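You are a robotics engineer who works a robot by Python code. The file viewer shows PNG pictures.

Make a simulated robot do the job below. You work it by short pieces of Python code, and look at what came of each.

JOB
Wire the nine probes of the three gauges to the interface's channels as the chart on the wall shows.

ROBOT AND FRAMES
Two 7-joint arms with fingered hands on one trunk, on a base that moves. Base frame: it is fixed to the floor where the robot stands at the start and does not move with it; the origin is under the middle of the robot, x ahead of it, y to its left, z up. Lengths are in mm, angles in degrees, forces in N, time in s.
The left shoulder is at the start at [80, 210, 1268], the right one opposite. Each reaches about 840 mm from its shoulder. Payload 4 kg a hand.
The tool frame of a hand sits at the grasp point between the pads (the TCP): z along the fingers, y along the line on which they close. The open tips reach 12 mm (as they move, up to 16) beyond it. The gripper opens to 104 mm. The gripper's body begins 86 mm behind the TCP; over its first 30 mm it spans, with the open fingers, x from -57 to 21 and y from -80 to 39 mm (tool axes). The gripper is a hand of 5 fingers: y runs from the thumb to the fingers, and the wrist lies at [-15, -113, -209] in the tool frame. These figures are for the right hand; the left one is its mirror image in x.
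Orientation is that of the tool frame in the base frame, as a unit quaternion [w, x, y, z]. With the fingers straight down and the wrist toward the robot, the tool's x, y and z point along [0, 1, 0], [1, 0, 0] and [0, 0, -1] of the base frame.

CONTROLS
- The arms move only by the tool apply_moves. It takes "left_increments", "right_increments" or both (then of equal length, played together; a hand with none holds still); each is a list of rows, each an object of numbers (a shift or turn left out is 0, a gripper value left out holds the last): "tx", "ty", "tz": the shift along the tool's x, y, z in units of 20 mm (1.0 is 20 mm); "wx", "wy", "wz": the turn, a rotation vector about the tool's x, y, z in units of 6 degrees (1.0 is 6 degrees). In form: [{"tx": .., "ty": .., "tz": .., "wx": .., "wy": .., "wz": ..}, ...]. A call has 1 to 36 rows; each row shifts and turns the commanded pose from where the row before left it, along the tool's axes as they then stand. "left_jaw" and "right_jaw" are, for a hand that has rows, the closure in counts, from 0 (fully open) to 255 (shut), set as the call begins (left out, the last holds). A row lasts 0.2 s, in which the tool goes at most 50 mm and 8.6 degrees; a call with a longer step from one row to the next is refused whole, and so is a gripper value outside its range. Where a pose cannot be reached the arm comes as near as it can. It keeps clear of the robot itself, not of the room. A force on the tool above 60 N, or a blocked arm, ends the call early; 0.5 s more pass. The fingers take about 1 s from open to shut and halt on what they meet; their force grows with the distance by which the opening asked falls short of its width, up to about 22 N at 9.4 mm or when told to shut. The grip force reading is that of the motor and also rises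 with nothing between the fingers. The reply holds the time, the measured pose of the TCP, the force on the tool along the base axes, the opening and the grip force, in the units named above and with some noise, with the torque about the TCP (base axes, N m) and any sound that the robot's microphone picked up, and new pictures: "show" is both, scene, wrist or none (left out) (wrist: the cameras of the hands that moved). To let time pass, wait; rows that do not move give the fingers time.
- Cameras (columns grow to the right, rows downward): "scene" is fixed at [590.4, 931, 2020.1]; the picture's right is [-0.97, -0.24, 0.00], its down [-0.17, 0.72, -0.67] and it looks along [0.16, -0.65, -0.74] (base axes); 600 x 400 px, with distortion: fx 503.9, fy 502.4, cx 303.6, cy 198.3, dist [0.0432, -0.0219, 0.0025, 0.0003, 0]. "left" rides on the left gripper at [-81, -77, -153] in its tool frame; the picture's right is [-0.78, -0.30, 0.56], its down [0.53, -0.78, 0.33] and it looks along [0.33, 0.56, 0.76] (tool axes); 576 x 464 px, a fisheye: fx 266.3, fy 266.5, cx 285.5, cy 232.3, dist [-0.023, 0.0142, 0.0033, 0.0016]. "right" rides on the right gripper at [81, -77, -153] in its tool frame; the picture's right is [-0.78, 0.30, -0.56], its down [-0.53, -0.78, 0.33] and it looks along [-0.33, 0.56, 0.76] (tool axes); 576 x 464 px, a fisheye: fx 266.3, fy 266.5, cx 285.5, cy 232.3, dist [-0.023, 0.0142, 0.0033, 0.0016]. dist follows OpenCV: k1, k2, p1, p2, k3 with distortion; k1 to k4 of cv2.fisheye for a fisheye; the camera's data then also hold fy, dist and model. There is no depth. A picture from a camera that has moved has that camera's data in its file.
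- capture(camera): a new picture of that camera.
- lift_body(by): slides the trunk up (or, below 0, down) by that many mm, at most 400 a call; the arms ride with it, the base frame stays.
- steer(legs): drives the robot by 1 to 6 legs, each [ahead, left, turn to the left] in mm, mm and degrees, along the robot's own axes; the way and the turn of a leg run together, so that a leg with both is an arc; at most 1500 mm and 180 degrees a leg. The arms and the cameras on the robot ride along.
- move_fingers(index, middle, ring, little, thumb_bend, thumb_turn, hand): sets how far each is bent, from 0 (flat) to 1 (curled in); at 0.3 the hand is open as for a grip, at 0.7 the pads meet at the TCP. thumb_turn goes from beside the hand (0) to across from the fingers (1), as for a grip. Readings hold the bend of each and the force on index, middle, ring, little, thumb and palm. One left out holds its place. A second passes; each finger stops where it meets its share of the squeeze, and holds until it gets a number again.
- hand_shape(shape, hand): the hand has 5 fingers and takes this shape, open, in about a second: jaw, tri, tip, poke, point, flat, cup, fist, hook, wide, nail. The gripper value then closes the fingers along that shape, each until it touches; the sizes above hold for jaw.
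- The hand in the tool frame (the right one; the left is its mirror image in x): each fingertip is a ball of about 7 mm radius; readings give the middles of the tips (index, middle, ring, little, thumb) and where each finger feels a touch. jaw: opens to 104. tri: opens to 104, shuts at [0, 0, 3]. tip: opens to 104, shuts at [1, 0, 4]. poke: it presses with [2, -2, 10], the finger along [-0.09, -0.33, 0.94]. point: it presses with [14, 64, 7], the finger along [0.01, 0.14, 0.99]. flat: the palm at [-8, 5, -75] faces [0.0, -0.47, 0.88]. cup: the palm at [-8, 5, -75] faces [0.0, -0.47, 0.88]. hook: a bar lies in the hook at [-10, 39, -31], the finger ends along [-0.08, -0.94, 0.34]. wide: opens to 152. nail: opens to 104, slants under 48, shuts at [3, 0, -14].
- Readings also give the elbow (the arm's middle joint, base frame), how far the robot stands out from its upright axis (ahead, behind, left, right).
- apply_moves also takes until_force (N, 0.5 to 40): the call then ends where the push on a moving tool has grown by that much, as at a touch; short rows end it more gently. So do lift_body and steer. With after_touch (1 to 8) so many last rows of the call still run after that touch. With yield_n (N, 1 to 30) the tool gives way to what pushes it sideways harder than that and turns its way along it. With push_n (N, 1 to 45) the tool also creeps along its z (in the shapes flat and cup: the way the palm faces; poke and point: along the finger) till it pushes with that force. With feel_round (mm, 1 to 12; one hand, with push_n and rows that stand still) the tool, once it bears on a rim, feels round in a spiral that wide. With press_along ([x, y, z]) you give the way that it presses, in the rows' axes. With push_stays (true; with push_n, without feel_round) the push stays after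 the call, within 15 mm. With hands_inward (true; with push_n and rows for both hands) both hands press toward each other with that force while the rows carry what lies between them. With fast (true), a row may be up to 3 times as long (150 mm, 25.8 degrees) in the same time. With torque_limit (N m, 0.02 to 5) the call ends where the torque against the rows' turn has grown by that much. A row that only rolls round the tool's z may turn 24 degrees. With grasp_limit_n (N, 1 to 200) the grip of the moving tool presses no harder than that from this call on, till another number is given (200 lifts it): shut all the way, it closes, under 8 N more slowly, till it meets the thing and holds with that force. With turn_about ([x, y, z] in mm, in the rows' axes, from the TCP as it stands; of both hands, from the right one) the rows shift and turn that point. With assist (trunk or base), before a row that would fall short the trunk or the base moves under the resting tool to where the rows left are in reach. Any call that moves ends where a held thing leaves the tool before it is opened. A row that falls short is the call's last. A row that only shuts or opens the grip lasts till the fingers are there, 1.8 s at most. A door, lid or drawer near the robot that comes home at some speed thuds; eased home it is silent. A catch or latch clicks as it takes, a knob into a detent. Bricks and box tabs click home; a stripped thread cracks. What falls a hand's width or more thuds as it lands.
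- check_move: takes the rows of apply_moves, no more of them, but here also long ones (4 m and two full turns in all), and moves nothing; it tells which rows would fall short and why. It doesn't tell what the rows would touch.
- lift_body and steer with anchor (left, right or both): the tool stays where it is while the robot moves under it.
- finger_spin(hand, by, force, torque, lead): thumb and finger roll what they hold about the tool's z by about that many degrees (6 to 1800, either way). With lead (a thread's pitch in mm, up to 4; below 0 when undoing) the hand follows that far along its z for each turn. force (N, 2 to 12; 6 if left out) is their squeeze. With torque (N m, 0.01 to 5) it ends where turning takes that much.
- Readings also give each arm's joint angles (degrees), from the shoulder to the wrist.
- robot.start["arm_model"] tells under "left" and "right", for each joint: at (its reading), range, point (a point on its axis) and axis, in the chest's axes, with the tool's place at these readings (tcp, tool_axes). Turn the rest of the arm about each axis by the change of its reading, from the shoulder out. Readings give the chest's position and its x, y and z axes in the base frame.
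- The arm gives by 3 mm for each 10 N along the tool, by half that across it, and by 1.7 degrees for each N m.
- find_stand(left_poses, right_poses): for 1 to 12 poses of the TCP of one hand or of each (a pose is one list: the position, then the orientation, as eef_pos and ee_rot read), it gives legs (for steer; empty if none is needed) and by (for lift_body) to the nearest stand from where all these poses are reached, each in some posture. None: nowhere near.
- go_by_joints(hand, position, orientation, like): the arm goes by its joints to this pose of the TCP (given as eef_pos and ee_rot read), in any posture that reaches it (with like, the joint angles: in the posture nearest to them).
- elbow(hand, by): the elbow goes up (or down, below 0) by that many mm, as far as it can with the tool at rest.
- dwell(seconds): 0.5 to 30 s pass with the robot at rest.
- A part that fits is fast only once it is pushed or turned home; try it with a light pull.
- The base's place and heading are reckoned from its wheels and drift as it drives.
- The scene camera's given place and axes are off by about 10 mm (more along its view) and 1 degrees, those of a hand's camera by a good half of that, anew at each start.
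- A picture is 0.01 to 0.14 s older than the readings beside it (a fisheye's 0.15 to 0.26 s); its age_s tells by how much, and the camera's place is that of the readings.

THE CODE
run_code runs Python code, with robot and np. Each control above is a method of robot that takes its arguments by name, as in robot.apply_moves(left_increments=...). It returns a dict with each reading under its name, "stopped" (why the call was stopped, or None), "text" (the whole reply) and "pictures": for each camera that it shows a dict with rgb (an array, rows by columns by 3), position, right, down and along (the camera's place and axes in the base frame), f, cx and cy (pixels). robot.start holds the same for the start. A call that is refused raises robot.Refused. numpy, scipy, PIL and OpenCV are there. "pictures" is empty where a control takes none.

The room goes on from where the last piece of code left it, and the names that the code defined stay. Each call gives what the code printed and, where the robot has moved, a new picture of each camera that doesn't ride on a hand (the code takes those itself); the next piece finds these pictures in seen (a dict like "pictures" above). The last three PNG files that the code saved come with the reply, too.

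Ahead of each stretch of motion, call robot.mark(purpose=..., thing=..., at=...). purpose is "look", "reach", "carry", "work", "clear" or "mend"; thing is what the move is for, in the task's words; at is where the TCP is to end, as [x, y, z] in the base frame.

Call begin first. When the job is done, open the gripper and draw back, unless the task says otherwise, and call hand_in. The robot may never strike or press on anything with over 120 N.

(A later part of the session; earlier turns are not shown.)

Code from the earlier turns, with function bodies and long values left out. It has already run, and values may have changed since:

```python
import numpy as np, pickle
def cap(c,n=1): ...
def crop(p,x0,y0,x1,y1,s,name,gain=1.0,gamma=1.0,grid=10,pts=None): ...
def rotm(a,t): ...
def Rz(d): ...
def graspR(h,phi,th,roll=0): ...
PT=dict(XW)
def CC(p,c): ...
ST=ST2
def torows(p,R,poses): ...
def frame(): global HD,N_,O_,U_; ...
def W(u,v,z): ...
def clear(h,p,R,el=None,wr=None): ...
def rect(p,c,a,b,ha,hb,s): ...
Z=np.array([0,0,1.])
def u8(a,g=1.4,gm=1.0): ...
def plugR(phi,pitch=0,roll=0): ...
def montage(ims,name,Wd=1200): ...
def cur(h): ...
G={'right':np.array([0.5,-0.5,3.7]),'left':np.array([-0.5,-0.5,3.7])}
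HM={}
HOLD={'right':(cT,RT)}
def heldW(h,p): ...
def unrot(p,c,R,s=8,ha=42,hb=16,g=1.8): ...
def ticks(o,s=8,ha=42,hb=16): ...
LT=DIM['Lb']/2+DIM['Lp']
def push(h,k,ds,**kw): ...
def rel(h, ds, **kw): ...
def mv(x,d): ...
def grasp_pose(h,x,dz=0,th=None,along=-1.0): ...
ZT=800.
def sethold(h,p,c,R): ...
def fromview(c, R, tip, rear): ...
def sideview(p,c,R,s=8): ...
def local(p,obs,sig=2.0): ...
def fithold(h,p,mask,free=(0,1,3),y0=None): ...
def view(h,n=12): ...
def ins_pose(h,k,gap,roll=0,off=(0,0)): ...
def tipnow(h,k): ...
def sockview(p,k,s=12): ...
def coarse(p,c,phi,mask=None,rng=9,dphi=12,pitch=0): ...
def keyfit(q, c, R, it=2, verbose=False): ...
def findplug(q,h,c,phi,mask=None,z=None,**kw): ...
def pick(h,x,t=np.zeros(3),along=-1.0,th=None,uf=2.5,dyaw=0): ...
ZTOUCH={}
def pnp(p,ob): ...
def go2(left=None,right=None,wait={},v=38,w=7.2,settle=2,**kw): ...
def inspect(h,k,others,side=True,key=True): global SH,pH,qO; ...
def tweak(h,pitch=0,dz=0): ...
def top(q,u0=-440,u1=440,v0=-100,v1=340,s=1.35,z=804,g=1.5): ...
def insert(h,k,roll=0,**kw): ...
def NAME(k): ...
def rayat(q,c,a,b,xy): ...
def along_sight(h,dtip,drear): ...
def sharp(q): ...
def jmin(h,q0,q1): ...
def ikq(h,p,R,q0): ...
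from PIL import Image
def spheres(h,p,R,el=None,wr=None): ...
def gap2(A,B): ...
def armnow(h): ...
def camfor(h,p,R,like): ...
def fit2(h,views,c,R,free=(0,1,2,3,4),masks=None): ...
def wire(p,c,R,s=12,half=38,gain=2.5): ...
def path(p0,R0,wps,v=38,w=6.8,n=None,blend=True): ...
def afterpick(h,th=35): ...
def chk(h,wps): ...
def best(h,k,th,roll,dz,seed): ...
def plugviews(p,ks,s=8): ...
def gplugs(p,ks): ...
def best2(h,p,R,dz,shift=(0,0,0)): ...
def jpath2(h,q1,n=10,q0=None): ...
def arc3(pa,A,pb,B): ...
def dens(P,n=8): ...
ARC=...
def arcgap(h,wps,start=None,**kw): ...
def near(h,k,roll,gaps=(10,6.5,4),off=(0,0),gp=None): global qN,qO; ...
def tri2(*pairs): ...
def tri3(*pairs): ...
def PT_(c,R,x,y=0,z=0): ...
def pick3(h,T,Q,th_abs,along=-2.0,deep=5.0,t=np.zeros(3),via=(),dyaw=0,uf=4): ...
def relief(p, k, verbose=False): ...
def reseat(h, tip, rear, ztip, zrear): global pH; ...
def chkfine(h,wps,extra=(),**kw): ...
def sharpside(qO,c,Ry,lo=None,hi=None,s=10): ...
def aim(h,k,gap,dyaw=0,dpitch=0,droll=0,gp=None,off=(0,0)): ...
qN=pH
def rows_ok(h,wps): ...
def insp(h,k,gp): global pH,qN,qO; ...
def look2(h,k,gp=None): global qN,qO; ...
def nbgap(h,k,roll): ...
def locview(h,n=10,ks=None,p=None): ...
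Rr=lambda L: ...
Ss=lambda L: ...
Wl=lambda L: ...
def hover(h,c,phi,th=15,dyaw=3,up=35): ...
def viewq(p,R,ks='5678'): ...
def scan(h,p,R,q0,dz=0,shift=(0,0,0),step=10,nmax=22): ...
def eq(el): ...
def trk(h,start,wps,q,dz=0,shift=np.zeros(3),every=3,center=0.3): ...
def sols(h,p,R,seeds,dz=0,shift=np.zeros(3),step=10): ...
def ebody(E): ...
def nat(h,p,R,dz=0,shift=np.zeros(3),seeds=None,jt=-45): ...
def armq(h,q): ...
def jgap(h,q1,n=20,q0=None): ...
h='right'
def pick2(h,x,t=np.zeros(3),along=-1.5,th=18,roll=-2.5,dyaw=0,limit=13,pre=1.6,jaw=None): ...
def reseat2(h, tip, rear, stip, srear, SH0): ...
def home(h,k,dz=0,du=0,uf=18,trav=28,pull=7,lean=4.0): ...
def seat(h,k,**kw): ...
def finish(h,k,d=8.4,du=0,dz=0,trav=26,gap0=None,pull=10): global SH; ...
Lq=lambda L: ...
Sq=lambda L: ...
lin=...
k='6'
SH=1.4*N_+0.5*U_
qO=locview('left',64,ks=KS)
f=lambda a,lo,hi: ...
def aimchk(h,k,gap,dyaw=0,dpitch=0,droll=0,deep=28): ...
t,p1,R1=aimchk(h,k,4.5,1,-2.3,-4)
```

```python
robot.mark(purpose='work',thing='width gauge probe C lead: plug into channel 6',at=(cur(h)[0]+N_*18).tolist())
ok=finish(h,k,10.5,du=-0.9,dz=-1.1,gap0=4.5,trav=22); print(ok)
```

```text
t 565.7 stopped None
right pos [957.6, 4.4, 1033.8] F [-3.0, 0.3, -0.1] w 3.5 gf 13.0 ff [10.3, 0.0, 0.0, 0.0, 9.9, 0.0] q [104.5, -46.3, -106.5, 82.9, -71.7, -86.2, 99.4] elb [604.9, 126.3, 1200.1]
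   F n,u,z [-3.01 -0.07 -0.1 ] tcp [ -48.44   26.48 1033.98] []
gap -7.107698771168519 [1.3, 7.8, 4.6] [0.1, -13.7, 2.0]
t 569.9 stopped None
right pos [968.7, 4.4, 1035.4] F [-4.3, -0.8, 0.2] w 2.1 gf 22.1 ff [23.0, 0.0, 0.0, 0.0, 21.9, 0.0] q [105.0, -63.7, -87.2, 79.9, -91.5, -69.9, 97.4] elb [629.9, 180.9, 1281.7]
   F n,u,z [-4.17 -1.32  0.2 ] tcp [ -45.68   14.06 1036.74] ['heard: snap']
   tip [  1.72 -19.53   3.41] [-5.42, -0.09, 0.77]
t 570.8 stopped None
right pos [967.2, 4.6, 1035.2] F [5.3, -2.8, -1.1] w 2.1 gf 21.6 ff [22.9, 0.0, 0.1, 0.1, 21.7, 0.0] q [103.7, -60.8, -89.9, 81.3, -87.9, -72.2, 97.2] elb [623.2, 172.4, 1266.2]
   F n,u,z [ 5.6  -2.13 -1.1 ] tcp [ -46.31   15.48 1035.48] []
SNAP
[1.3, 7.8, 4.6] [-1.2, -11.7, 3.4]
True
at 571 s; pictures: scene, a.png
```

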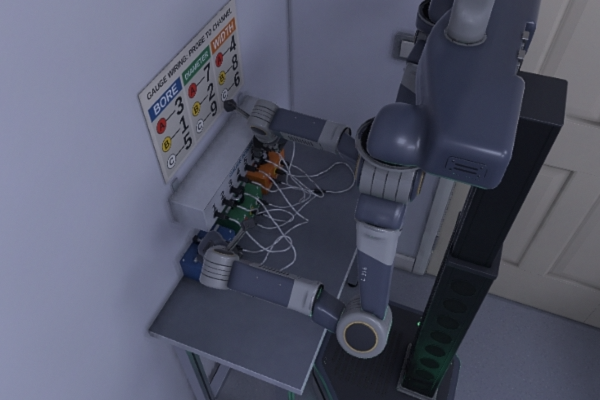

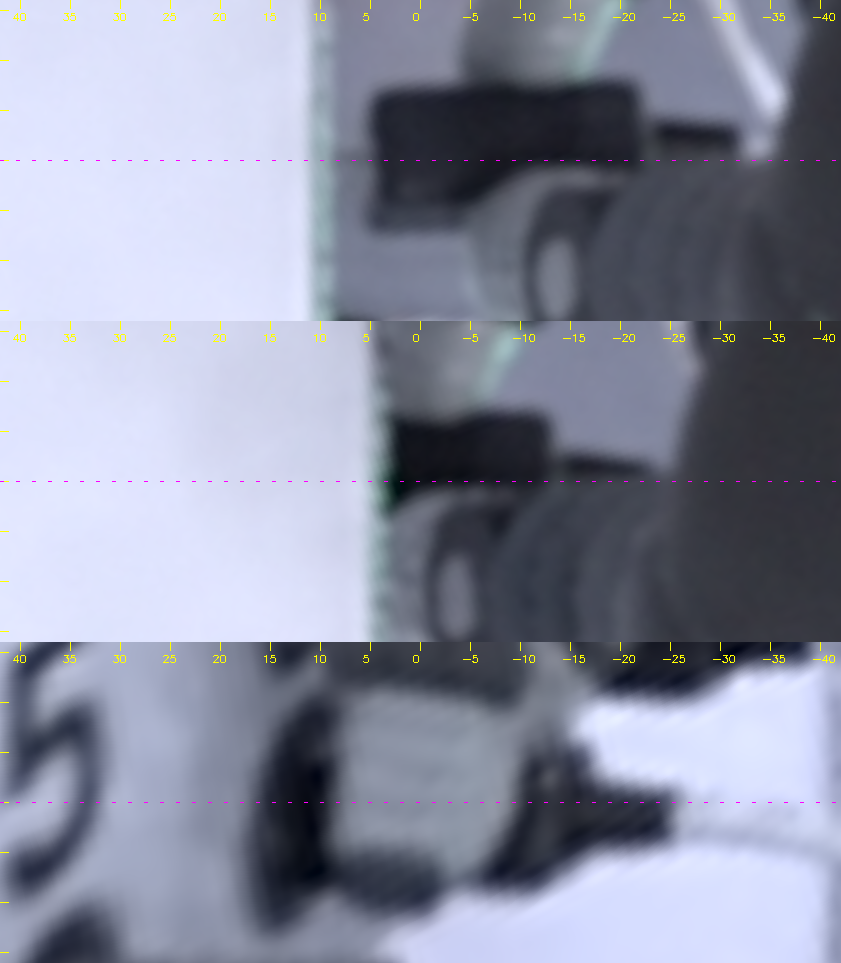

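```python
qL=view('left',32); pS=cap('scene',24); qS=CC(pS,'scene')
crop(qL,400,90,560,270,6,'b.png',gain=1.3,grid=10); crop(qS,250,120,370,240,9,'c.png',gain=2.0,grid=10)
montage([np.hstack([top(qL,u0=-380,u1=-40,v0=-20,v1=300,s=1.6),top(qS,u0=-380,u1=-40,v0=-20,v1=300,s=1.6,g=2.2)])],'a.png')
```

```text
at 571 s; pictures: b.png, c.png, a.png
```

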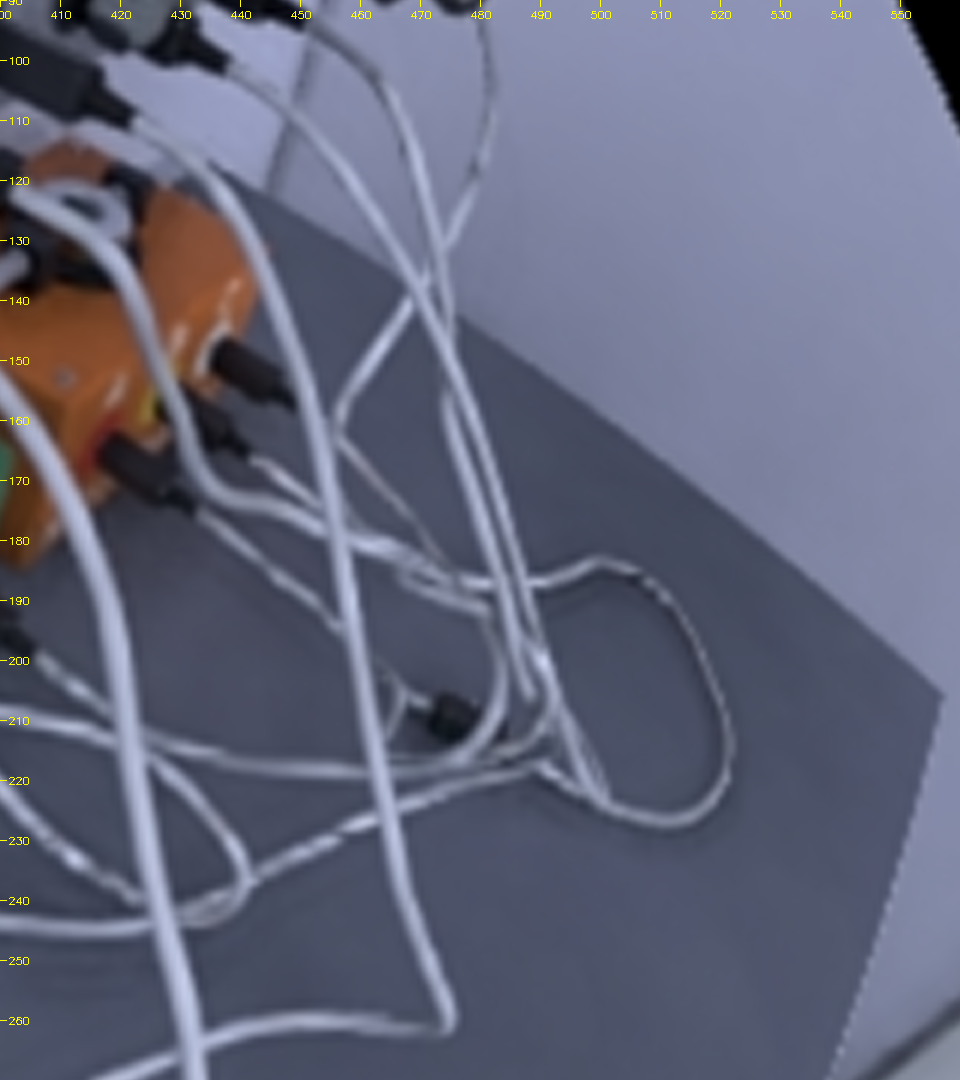

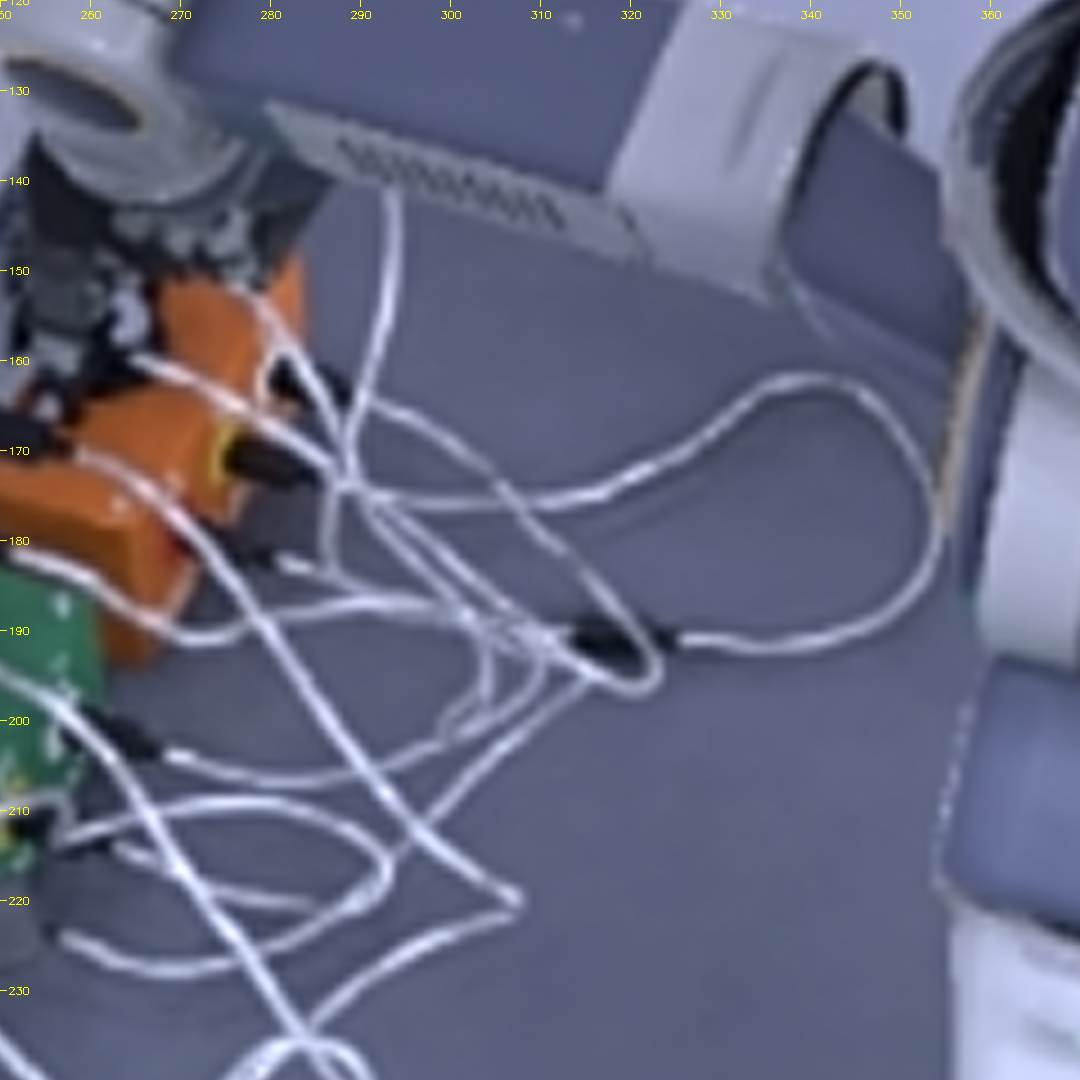

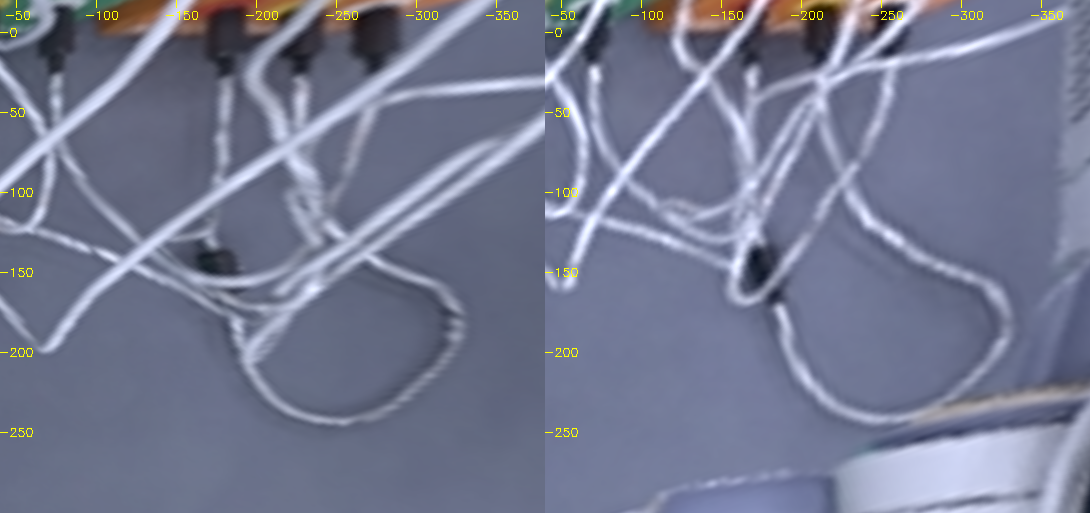

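```python
Lq=lambda L:[(400+x/6,90+y/6) for x,y in L]; Sq=lambda L:[(250+x/9,120+y/9) for x,y in L]
print('oC'); A1=arc3(qS,Sq([(375,403),(430,428),(500,483),(560,550),(620,620),(657,672),(640,690)]),qL,Lq([(300,408),(340,440),(400,510),(445,565),(490,630),(540,710),(590,790),(603,800)]))
print('oC up'); A2=arc3(qS,Sq([(600,680),(550,640),(480,575),(400,520),(330,465),(230,400),(140,360)]),qL,Lq([(603,800),(570,735),(535,630),(500,500),(450,360),(390,240),(320,140),(230,75)]))
print('oB'); A3=arc3(qS,Sq([(400,502),(500,503),(600,492),(700,440),(780,383),(860,395),(935,490),(900,600),(800,645),(690,640)]),qL,Lq([(250,458),(330,505),(450,578),(530,585),(600,562),(670,610),(720,700),(725,780),(670,825),(600,802),(540,765)]))
print('gA'); A4=arc3(qS,Sq([(300,370),(360,490),(440,580),(520,645),(585,680),(500,745),(430,820)]),qL,Lq([(380,75),(420,180),(445,330),(455,440),(490,580),(525,690),(548,745),(520,770),(400,805),(260,875)]))
x,im=findplug(qS,'right',W(-174,150,806),10,rng=8,dphi=20); montage([im,ticks(unrot(qL,x[:3],plugR(x[3]),s=10),10)],'a.png')
```

```text
oC
(291.6666666666667, 164.77777777777777) [-226.   37.  837.] 0.6
(297.77777777777777, 167.55555555555554) [-221.   61.  837.] 0.3
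(305.55555555555554, 173.66666666666666) [-202.   95.  840.] -0.2
(312.22222222222223, 181.11111111111111) [-168.  131.  853.] 0.2
(318.8888888888889, 188.88888888888889) [-138.  164.  861.] -0.1
(323.0, 194.66666666666669) [-112.  186.  872.] 0.2
(321.1111111111111, 196.66666666666669) [-87. 189. 890.] -0.0
oC up
(316.6666666666667, 195.55555555555554) [-73. 180. 907.] 0.1
(311.1111111111111, 191.11111111111111) [-73. 162. 919.] 0.3
(303.3333333333333, 183.88888888888889) [-72. 138. 941.] -0.2
(294.44444444444446, 177.77777777777777) [-59. 116. 972.] -0.5
(286.6666666666667, 171.66666666666666) [-54.  95. 994.] -0.3
(275.55555555555554, 164.44444444444446) [ -48.   65. 1017.] 0.1
(265.55555555555554, 160.0) [ -48.   35. 1024.] 1.8
oB
(294.44444444444446, 175.77777777777777) [-178.   66.  843.] 0.2
(305.55555555555554, 175.88888888888889) [-204.   95.  828.] 0.4
(316.6666666666667, 174.66666666666666) [-235.  122.  813.] 0.2
(327.77777777777777, 168.88888888888889) [-316.  133.  767.] -0.0
(336.6666666666667, 162.55555555555554) [-444.  127.  675.] -0.2
(345.55555555555554, 163.88888888888889) [-336.  189.  793.] 0.3
(353.8888888888889, 174.44444444444446) [-292.  232.  800.] -0.3
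(350.0, 186.66666666666669) [-232.  238.  803.] 0.1
(338.8888888888889, 191.66666666666669) [-204.  210.  798.] -0.1
(326.6666666666667, 191.11111111111111) [-79. 208. 931.] -0.4
gA
(283.3333333333333, 161.11111111111111) [ -71.   79. 1013.] -0.0
(290.0, 174.44444444444446) [-57. 104. 983.] 0.1
(298.8888888888889, 184.44444444444446) [-61. 129. 947.] -0.5
(307.77777777777777, 191.66666666666669) [-68. 154. 918.] -0.2
(315.0, 195.55555555555554) [-87. 170. 887.] -0.1
(305.55555555555554, 202.77777777777777) [-50. 154. 887.] 0.1
(297.77777777777777, 211.11111111111111) [-35. 135. 858.] -0.1
  span front-rear 38.2
plug [ 822.45 -108.53  806.      9.4 ] [-176.77  146.97  806.  ]
at 571 s; pictures: a.png
```

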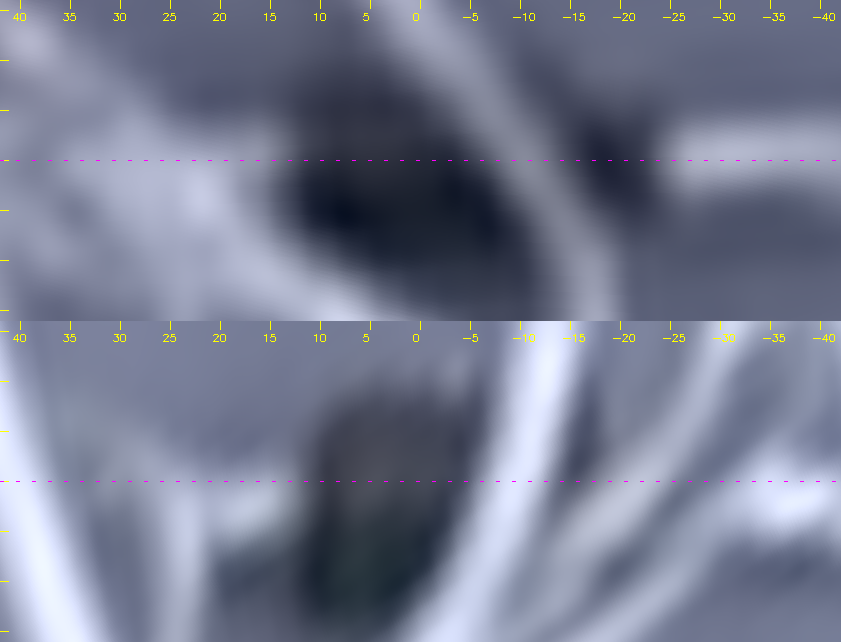

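```python
ARC['R2']=dens(list(A1)+list(A2)); ARC['M2']=dens([W(-88,40,1029)]+list(A4[:5])+[W(-60,148,867),W(-32,127,842),W(20,100,825)])
x=np.array([*W(-175,148,806),10,0]); tp,tR=cur(h)
for th in (18,24,30,35):
    pk=hover(h,x[:3],x[3],th=th,up=0); pk=(pk[0]+pk[1][:,1]*5,pk[1]); print(th,{k_:round(gap2(spheres(h,*pk),(Pn,np.full(len(Pn),2.)))) for k_,Pn in ARC.items() if k_ in('R2','M2','M3','M5')},clear(h,*pk))
th=30; pk=hover(h,x[:3],x[3],th=th,up=0); pk=(pk[0]+pk[1][:,1]*5,pk[1]); hv=(pk[0]-pk[1][:,2]*42-pk[1][:,1]*3,pk[1])
RTt=graspR('right',3,th,-2.5).T@plugR(0); Hs=HOLD[h]; HOLD[h]=(np.array([2,-1.5,7.]),RTt); SH=np.zeros(3); p8=ins_pose(h,'8',14,12); print(nbgap(h,'8',12)); HOLD[h]=Hs
wp=[(tp-N_*14-tR[:,2]*26,tR),(W(-90,135,1055),graspR(h,2,22,8)),(W(-175,205,960),graspR(h,11,28,0)),hv]
print(arcgap(h,wp),chkfine(h,wp))
seq=path(tp,tR,wp)+[pk,hv,(W(-185,205,900),graspR(h,10,30,0)),(W(-160,170,1010),graspR(h,2,30,6)),(p8[0]-N_*40+Z*8,p8[1]),p8,(p8[0]+N_*42,p8[1])]
print(len(seq),robot.check_move(right_increments=torows(tp,tR,seq))['text'][:400])
print(nat(h,*hv)[:1],nat(h,p8[0]+N_*40,p8[1])[:1])
```

```text
18 {'M3': 35, 'M5': 47, 'M2': 23, 'R2': 1} (1, 'table', 0)
24 {'M3': 42, 'M5': 53, 'M2': 40, 'R2': 7} (1, 'table', 0)
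30 {'M3': 51, 'M5': 56, 'M2': 52, 'R2': 12} (1, 'table', 0)
35 {'M3': 60, 'M5': 58, 'M2': 57, 'R2': 17} (1, 'table', 0)
{'7': (21, 8), '9': (9, 0)}
{'L1': 113, 'L2': 195, 'M3': 83, 'M5': 74, 'M4': 149, 'M2': 20, 'M1': 50, 'R2': 19} (13, 'every row is in reach')
20 every row is in reach
right fingertips at the last pose, as now bent (base frame): [[968.0, -92.0, 1029.0], [928.0, -87.0, 1079.0], [911.0, -83.0, 1077.0], [898.0, -81.0, 1076.0], [967.0, -72.0, 1032.0]]
[(24, [-43, -25, 3, 85, -55, -61, 148], [-31, -310, -263])] [(26, [-43, 12, 23, 96, -40, -89, 113], [105, -175, -297])]
at 571 s; pictures: scene
```

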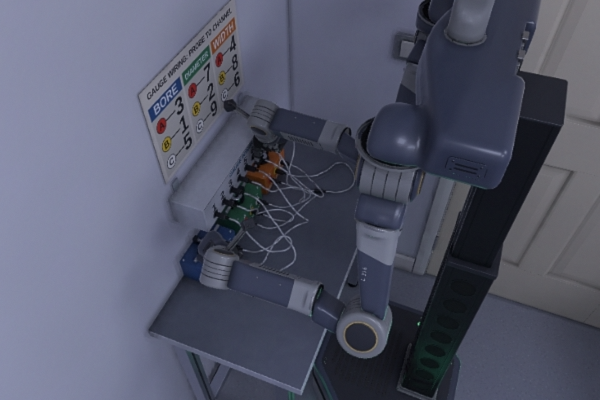

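```python
robot.mark(purpose='reach',thing='free plug of the width gauge probe B lead',at=pk[0].tolist())
r=go2(right=wp,wait={h:3},right_jaw=204,w=7.2,settle=3)
qR=view('right',16); x,im=findplug(qR,h,x[:3],x[3],HM[h],rng=6,dphi=10)
montage([im],'a.png'); Image.fromarray(u8(qR['rgb'],1.4,0.9)).resize((1152,928),Image.BICUBIC).save('b.png')
```

```text
t 577.1 stopped None
right pos [791.9, -105.6, 848.8] F [0.9, 0.0, 0.5] w 20.6 gf 0.2 ff [0.0, 0.0, 0.0, 0.0, 0.0, 0.0] q [19.6, -31.5, -21.4, 85.7, -76.4, -35.2, 132.5] elb [389.0, -7.6, 1166.2]
    [] rows 19
   err right [-3.79  2.43  1.2 ] [-0.    0.08 -0.16]
  span front-rear 38.2
plug [ 820.21 -108.36  806.      8.73] [-176.87  149.22  806.  ]
at 577 s; pictures: scene, a.png, b.png
```

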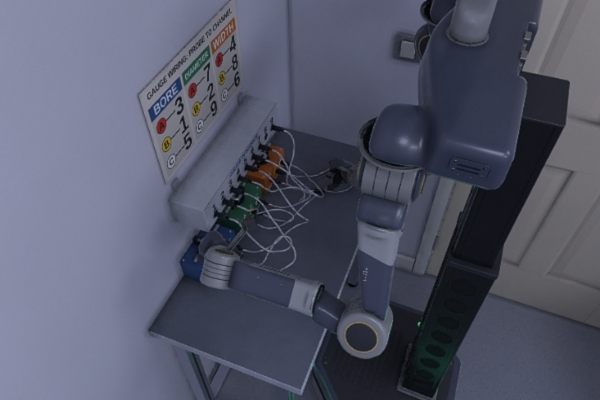

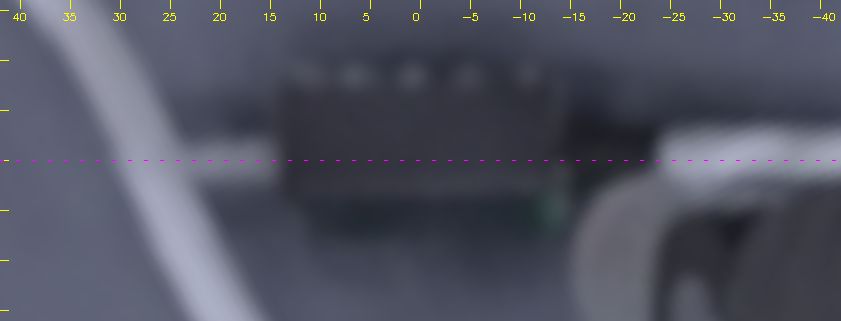

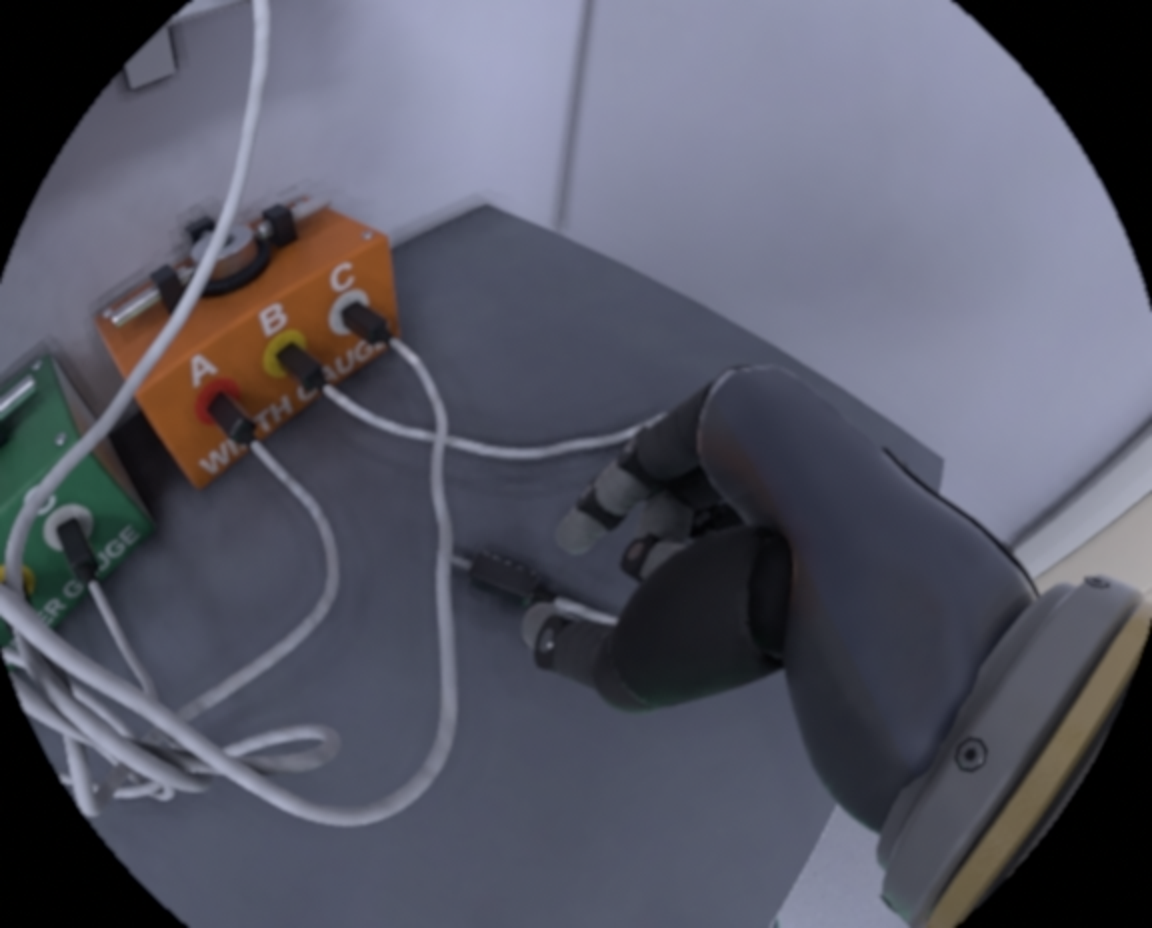

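```python
tp,tR=cur(h); pk=hover(h,x[:3],x[3],th=30,up=0); pk=(pk[0]+pk[1][:,1]*5,pk[1])
wc=[(pk[0]-pk[1][:,2]*36-N_*8,pk[1]),(W(-180,205,910),graspR(h,10,30,0)),(W(-158,170,1010),graspR(h,2,30,6)),(p8[0]-N_*40+Z*8,p8[1]),p8]
seq=[pk]+path(*pk,wc,v=34,w=6.5)+[(p8[0]+N_*20,p8[1]),(p8[0]+N_*44,p8[1])]
t=robot.check_move(right_increments=torows(tp,tR,seq))['text'].split('\n')[0]; print(len(seq),t[:300])
def pick2(h,x,t=np.zeros(3),along=-1.5,th=18,roll=-2.5,dyaw=0,limit=13,pre=1.6,jaw=None,slant=0):
    R=graspR(h,x[3]+dyaw,th,roll); gp=np.array([x[0],x[1],ZT+8.7])+along*plugR(x[3])[:,0]-R@G[h]+t; p,_=cur(h); d0=p[2]-gp[2]
    ds=[d for d in (29,24,19,14,9,5,2.5,1.2,0,-1,-2,-3,-4,-5,-6) if d<d0-2.5]
    r=lin(h,[gp+Z*d-plugR(x[3])[:,0]*slant*max(0,d-5) for d in ds],R,until_force=2.5,**({h+'_jaw':jaw} if jaw else {}))
    z=cur(h)[0][2]; print('   touch height over aim',z-gp[2],r[h+'_finger forces'],r[h+'_fingertips'][0],r[h+'_fingertips'][4])
    if z-gp[2]>3.8 or not r['stopped']: print('stopped high / no touch'); return None
    r=rel(h,[(0,0,-pre*0.75),(0,0,-pre*0.25)]+[(0,0,0)]*5,**{h+'_jaw':255,'grasp_limit_n':limit}); print('   touch',r.get(h+'_touch'),'tips',r[h+'_fingertips'][0],r[h+'_fingertips'][4]); ZTOUCH[h]=cur(h)[0][2]
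    im=afterpick(h,th); p=view(h); c,R=fithold(h,p,HM[h+'C']); sethold(h,p['src'],c,R); return ticks(unrot(p,c,R,s=10),10)
if t.startswith('every'):
    im=pick2(h,x,th=30,along=-2.0,dyaw=2,slant=0.75)
    if im is not None: montage([im],'a.png'); print(HOLD[h])
```

```text
15 every row is in reach
t 579.9 stopped stopped in row 9 (right hand): the force on the tool changed by as much as was asked; the commanded pose now lies on the row's line, as far along as the tool got
right pos [816.1, -112.8, 813.4] F [0.1, -0.6, 1.1] w 20.6 gf 0.1 ff [0.1, 0.0, 0.0, 0.0, 0.7, 0.1] q [21.3, -23.3, -25.2, 74.6, -78.2, -37.6, 139.5] elb [420.6, -19.0, 1141.7]
   tcp [ 815.78 -111.49  812.18] last aim [ 816.06 -109.45  805.67]
   touch height over aim 0.5046468107956343 [0.1, 0.0, 0.0, 0.0, 0.7, 0.1] [0.2, 18.4, 4.6] [-1.0, -17.9, 3.3]
t 581.7 stopped None
right pos [814.7, -111.3, 813.2] F [1.1, 0.8, 0.6] w 8.3 gf 6.1 ff [8.7, 0.0, 0.0, 0.0, 10.2, 0.1] q [21.2, -23.3, -24.9, 74.5, -78.4, -37.4, 139.8] elb [422.5, -18.4, 1143.1]
   F n,u,z [0.99 0.93 0.6 ] tcp [-180.41  153.82  813.17] []
   touch [[1.0, 5.1, 3.9], None, None, None, [0.7, -8.9, 4.9]] tips [0.7, 9.5, 4.0] [0.5, -12.9, 3.9]
hold [0.55 0.47 7.26] [ 0.87 -0.07  0.49]
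hold change [-0.17 -0.1   0.   -0.15  0.    0.  ]
hold [0.41 0.58 7.18] [ 0.87 -0.07  0.49]
(array([0.41, 0.58, 7.18]), array([[ 0.87, -0.04,  0.5 ],
       [-0.07, -1.  ,  0.04],
       [ 0.49, -0.07, -0.87]]))
at 582 s; pictures: scene, a.png
```

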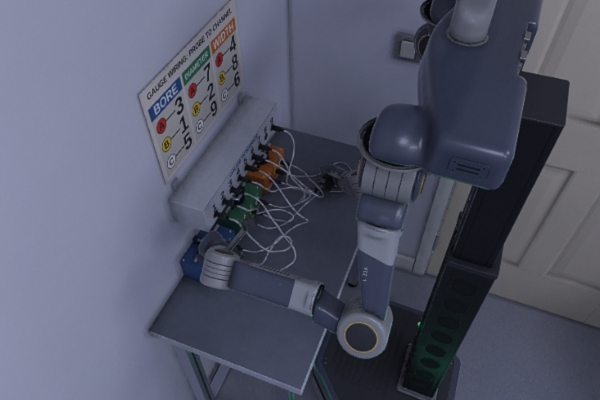

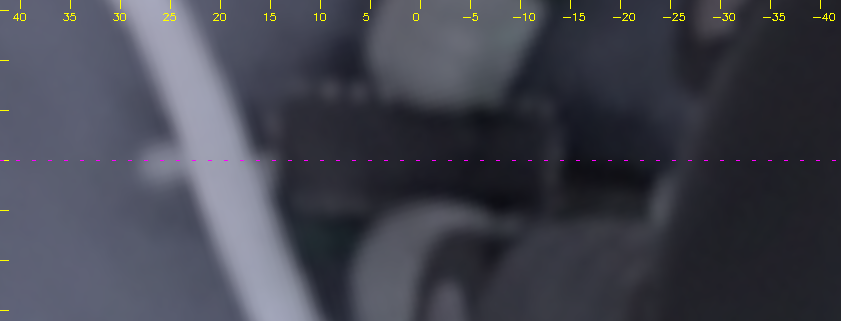

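```python
p=view(h); c,R=heldW(h,p['src']); sethold(h,p['src'],c+R@np.array([0.8,2.1,0]),R@Rz(-4))
SH=np.zeros(3); k='8'; pi=ins_pose(h,k,14,12); tp,tR=cur(h)
wp=[(tp-tR[:,2]*30-N_*16,tR),(W(-182,212,905),graspR(h,10,30,0)),(W(-158,175,1010),graspR(h,2,30,6)),(pi[0]-N_*40+Z*9,pi[1]),pi]
t=chkfine(h,wp,[(pi[0]+N_*20,pi[1]),(pi[0]+N_*44,pi[1])],v=34,w=6.5); print(arcgap(h,wp),t,nbgap(h,k,12))
if t[1].startswith('every'):
    robot.mark(purpose='carry',thing='width gauge probe B lead: plug to channel 8',at=(pi[0]+N_*27).tolist())
    r=go2(right=wp,v=34,w=6.5,settle=3)
    KS=['8']
    insp(h,k,['oA','oB','oC']); Image.fromarray(u8(qO['rgb'],1.2,0.9)).resize((1152,928),Image.BICUBIC).save('b.png')
```

```text
hold [ 1.02 -1.57  7.43] [0.87 0.   0.5 ]
{'L1': 187, 'L2': 208, 'M3': 12, 'M5': 69, 'M4': 144, 'M2': 31, 'M1': 103, 'R2': 24} (15, 'every row is in reach') {'7': (22, 8), '9': (9, 0)}
t 585.4 stopped None
right pos [928.8, -80.6, 1034.7] F [0.8, 0.0, 0.0] w 7.9 gf 6.3 ff [5.6, 0.0, 0.0, 0.0, 5.5, 0.1] q [37.2, 16.7, -74.6, 102.3, -23.1, -103.2, 132.9] elb [588.8, -149.0, 1127.4]
    [] rows 16
   err right [ 2.12 -0.37  0.23] [ 0.04 -0.25  0.03]
hold change [-0.58  0.26  0.   -1.11  0.    0.  ]
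hold [ 0.53 -1.83  7.13] [0.87 0.02 0.5 ]
tip [-0.57 12.52  0.32] [0.7, 9.5, 4.0] [0.5, -12.9, 3.9]
left ['8'] local shift n,u,z [-0.25 -0.13  0.12] res [-0.01  0.  ]
{'oA': (2.8, 3.0), 'oB': (4.2, -3.2), 'oC': (-0.2, 1.8)}
hole in side picture at 39.5 -0.3  model tip z 0.0
at 586 s; pictures: scene, a.png, b.png
```

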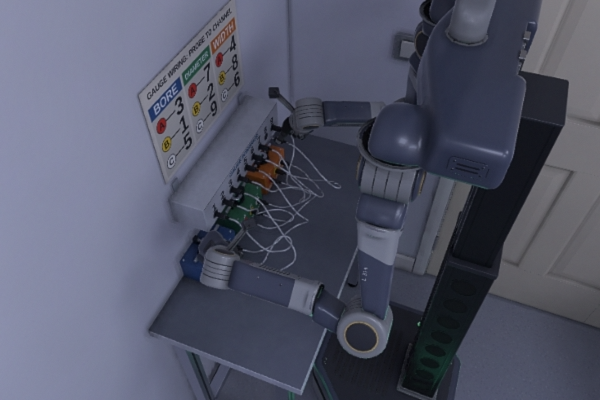

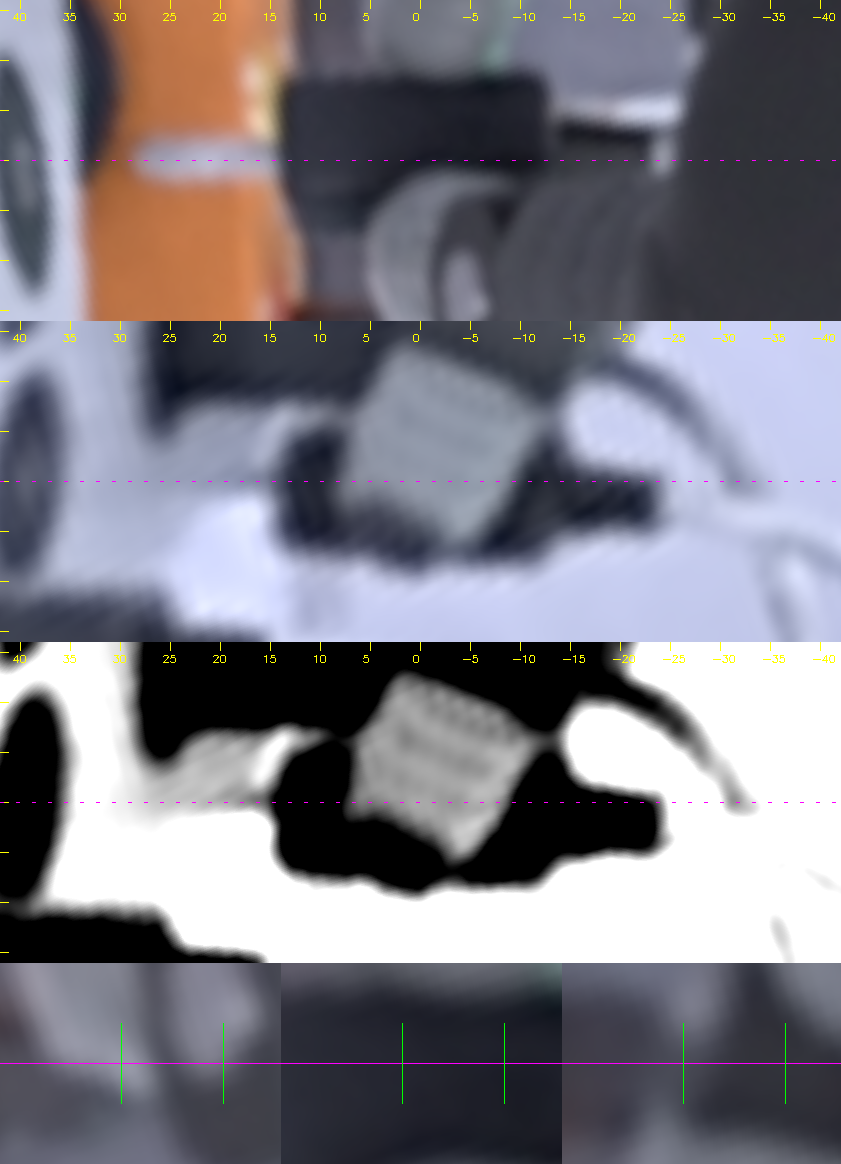

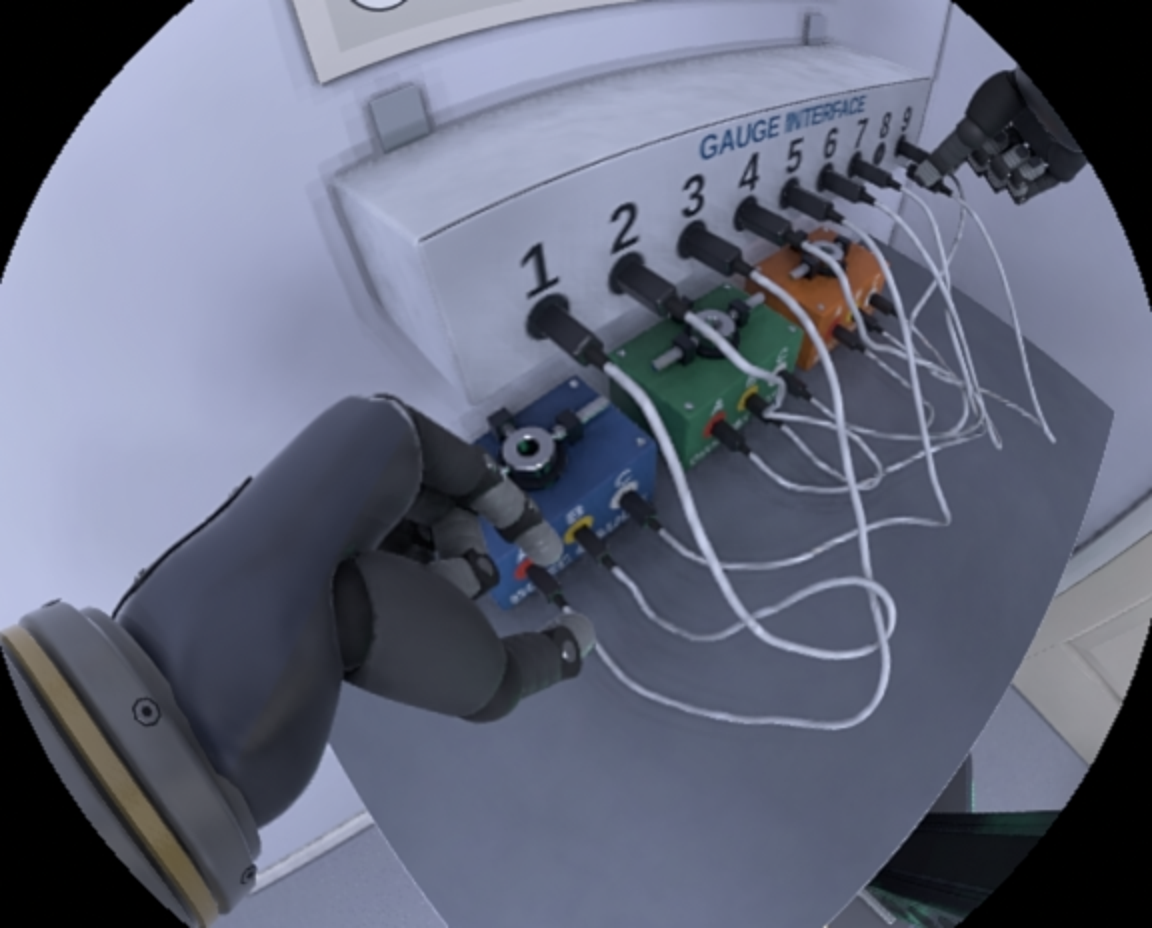

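```python
q_=locview(h,ks=['8'],p=qN); SH=q_['t'].copy(); print(np.array([N_,U_,Z])@SH)
qO=locview('left',64,ks=KS); c,R=heldW(h,qN['src'])
I=rect(qO,c-SH,-N_,-Z,42,16,10); g=I.mean(2); m=np.median(g[100:160,150:230])
montage([ticks(unrot(qN,c,R,s=10,g=1.5),10),f(g,m*0.85,m*1.2),sharpside(qO,c-SH,plugR(HD),lo=m*0.2,hi=m*1.4),ticks(u8(rect(q_,PT[k],-U_,-Z,42,16,10),1.3,0.9),10)],'a.png')
```

```text
right ['8'] local shift n,u,z [0.59 0.42 0.07] res [ 0.01 -0.  ]
[0.59 0.42 0.07]
left ['8'] local shift n,u,z [-0.24 -0.14  0.13] res [-0.01  0.  ]
at 586 s; pictures: a.png
```

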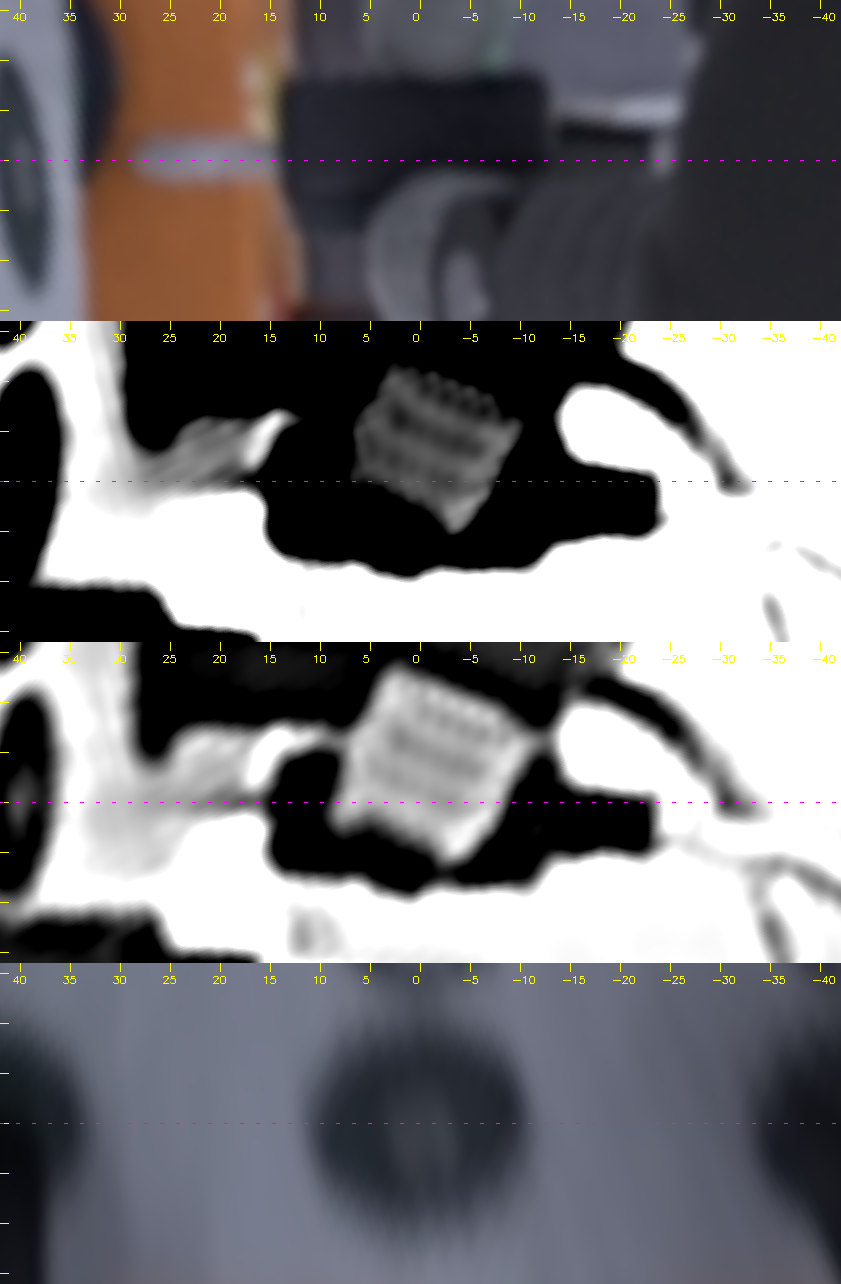

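```python
m,Rm=reseat2(h,(28.2,-0.1),(-23.0,0),(28.0,0.6),(-23.6,-2.1),SH)
sethold(h,qN['src'],m,Rm); ax=np.array([N_,U_,Z])@Rm[:,0]; yw,pt=np.degrees(np.arctan2(ax[1],ax[0])),np.degrees(np.arcsin(ax[2])); print(yw,pt)
aim(h,k,4.5,dyaw=-yw-1.5,dpitch=-pt*0.8)
q_=locview(h,ks=['8'],p=qN); c,R=heldW(h,qN['src']); print('tip n,u,z',np.array([N_,U_,Z])@(c+R[:,0]*LT-PT[k]-q_['t']))
```

```text
[-133.42   12.   1029.93] res [np.float64(0.0), np.float64(0.0)]
[-133.     63.5  1027.33] res [np.float64(0.2), np.float64(0.2)]
len 51.56537123963813 axis n,u,z [ 1.   -0.01  0.05]
hold [ 0.63 -1.38  8.24] [0.89 0.   0.46]
-0.4690285987033274 2.8832839343912235
t 587.5 stopped None
right pos [935.8, -78.3, 1034.7] F [-0.5, 0.8, 0.6] w 7.7 gf 6.1 ff [5.6, 0.1, 0.1, 0.0, 5.4, 0.0] q [31.8, 20.6, -70.6, 100.0, -18.7, -106.2, 134.5] elb [608.6, -157.5, 1126.3]
tip [ 1.22  5.98 -1.38] [0.7, 9.5, 4.0] [0.5, -12.9, 3.9]
left ['8'] local shift n,u,z [-0.42 -0.24  0.23] res [-0.01  0.  ]
hole in side picture at 32.2 2.4  model tip z 0.3
right ['8'] local shift n,u,z [ 0.45  1.36 -0.16] res [ 0.01 -0.01]
tip n,u,z [-5.75  0.26 -1.15]
at 588 s; pictures: scene, a.png
```

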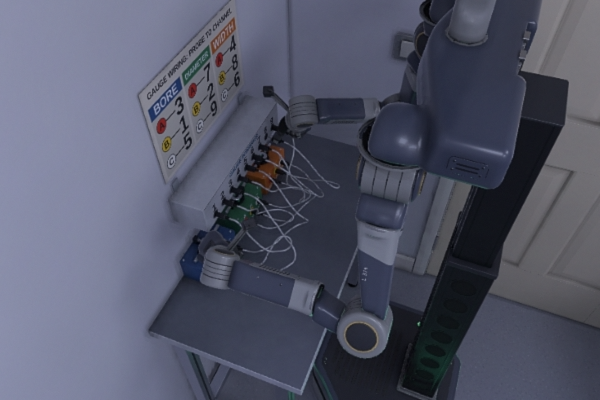

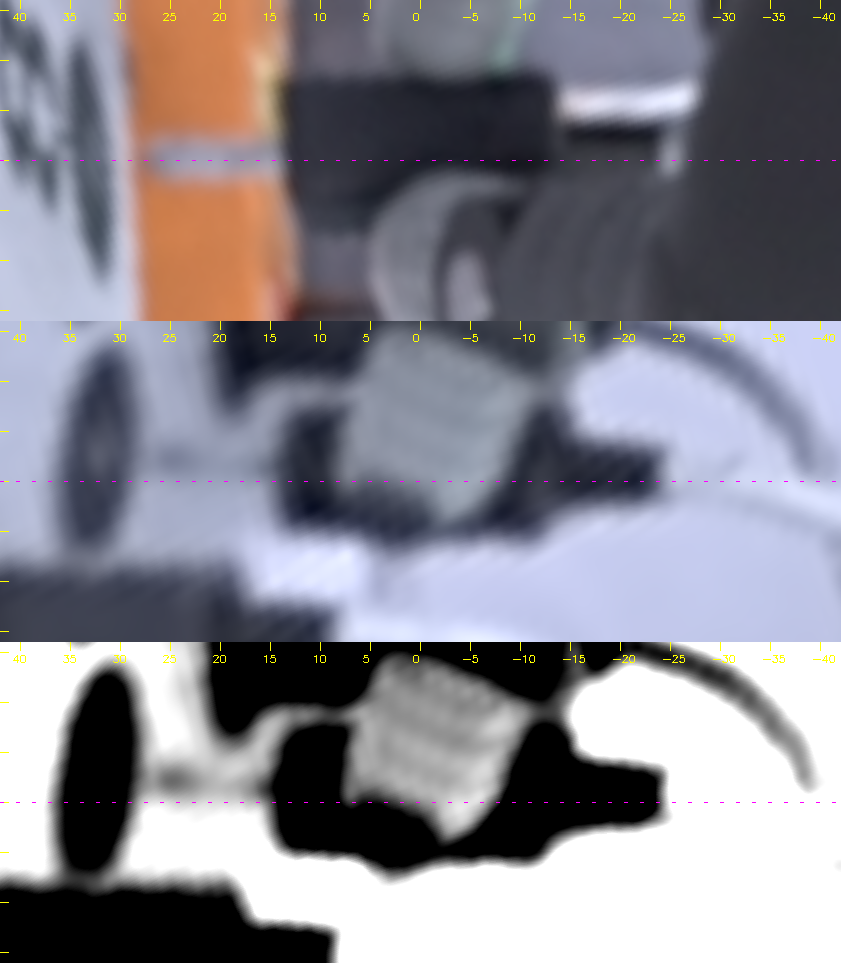

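```python
robot.mark(purpose='work',thing='width gauge probe B lead: plug into channel 8',at=(cur(h)[0]+N_*18).tolist())
ok=finish(h,k,10.5,du=0.1,dz=0.1,gap0=4.6,trav=24); print(ok)
```

```text
t 590.2 stopped None
right pos [946.4, -81.0, 1034.4] F [-3.5, 0.7, 0.0] w 7.8 gf 12.7 ff [8.7, 0.0, 0.0, 0.0, 8.7, 0.1] q [29.9, 22.6, -68.7, 98.1, -16.8, -105.8, 134.8] elb [619.8, -159.5, 1131.6]
   F n,u,z [-3.56  0.27  0.  ] tcp [-133.07   28.37 1036.06] []
gap -3.805973864770369 [0.7, 9.5, 4.0] [0.2, -11.7, 2.7]
t 594.7 stopped None
right pos [960.1, -81.3, 1037.0] F [-6.5, 0.4, 0.9] w 6.0 gf 22.2 ff [21.4, 0.0, 0.0, 0.1, 21.7, 0.0] q [26.5, 26.4, -66.6, 94.8, -13.4, -106.1, 136.2] elb [642.0, -161.5, 1138.8]
   F n,u,z [-6.5  -0.39  0.9 ] tcp [-132.18   12.2  1035.86] ['heard: snap']
   tip [  1.45 -19.94  -0.04] [-7.48, 0.32, 0.21]
t 595.6 stopped None
right pos [958.6, -81.2, 1036.1] F [5.3, -1.3, -0.2] w 6.0 gf 21.8 ff [20.8, 0.1, 0.0, 0.0, 21.0, 0.0] q [27.7, 25.1, -67.4, 96.1, -14.9, -105.8, 135.9] elb [634.4, -161.4, 1136.8]
   F n,u,z [ 5.42 -0.65 -0.2 ] tcp [-133.24   13.66 1036.06] []
SNAP
[1.3, 10.9, 4.3] [-2.1, -9.6, 2.8]
True
at 596 s; pictures: scene, a.png
```

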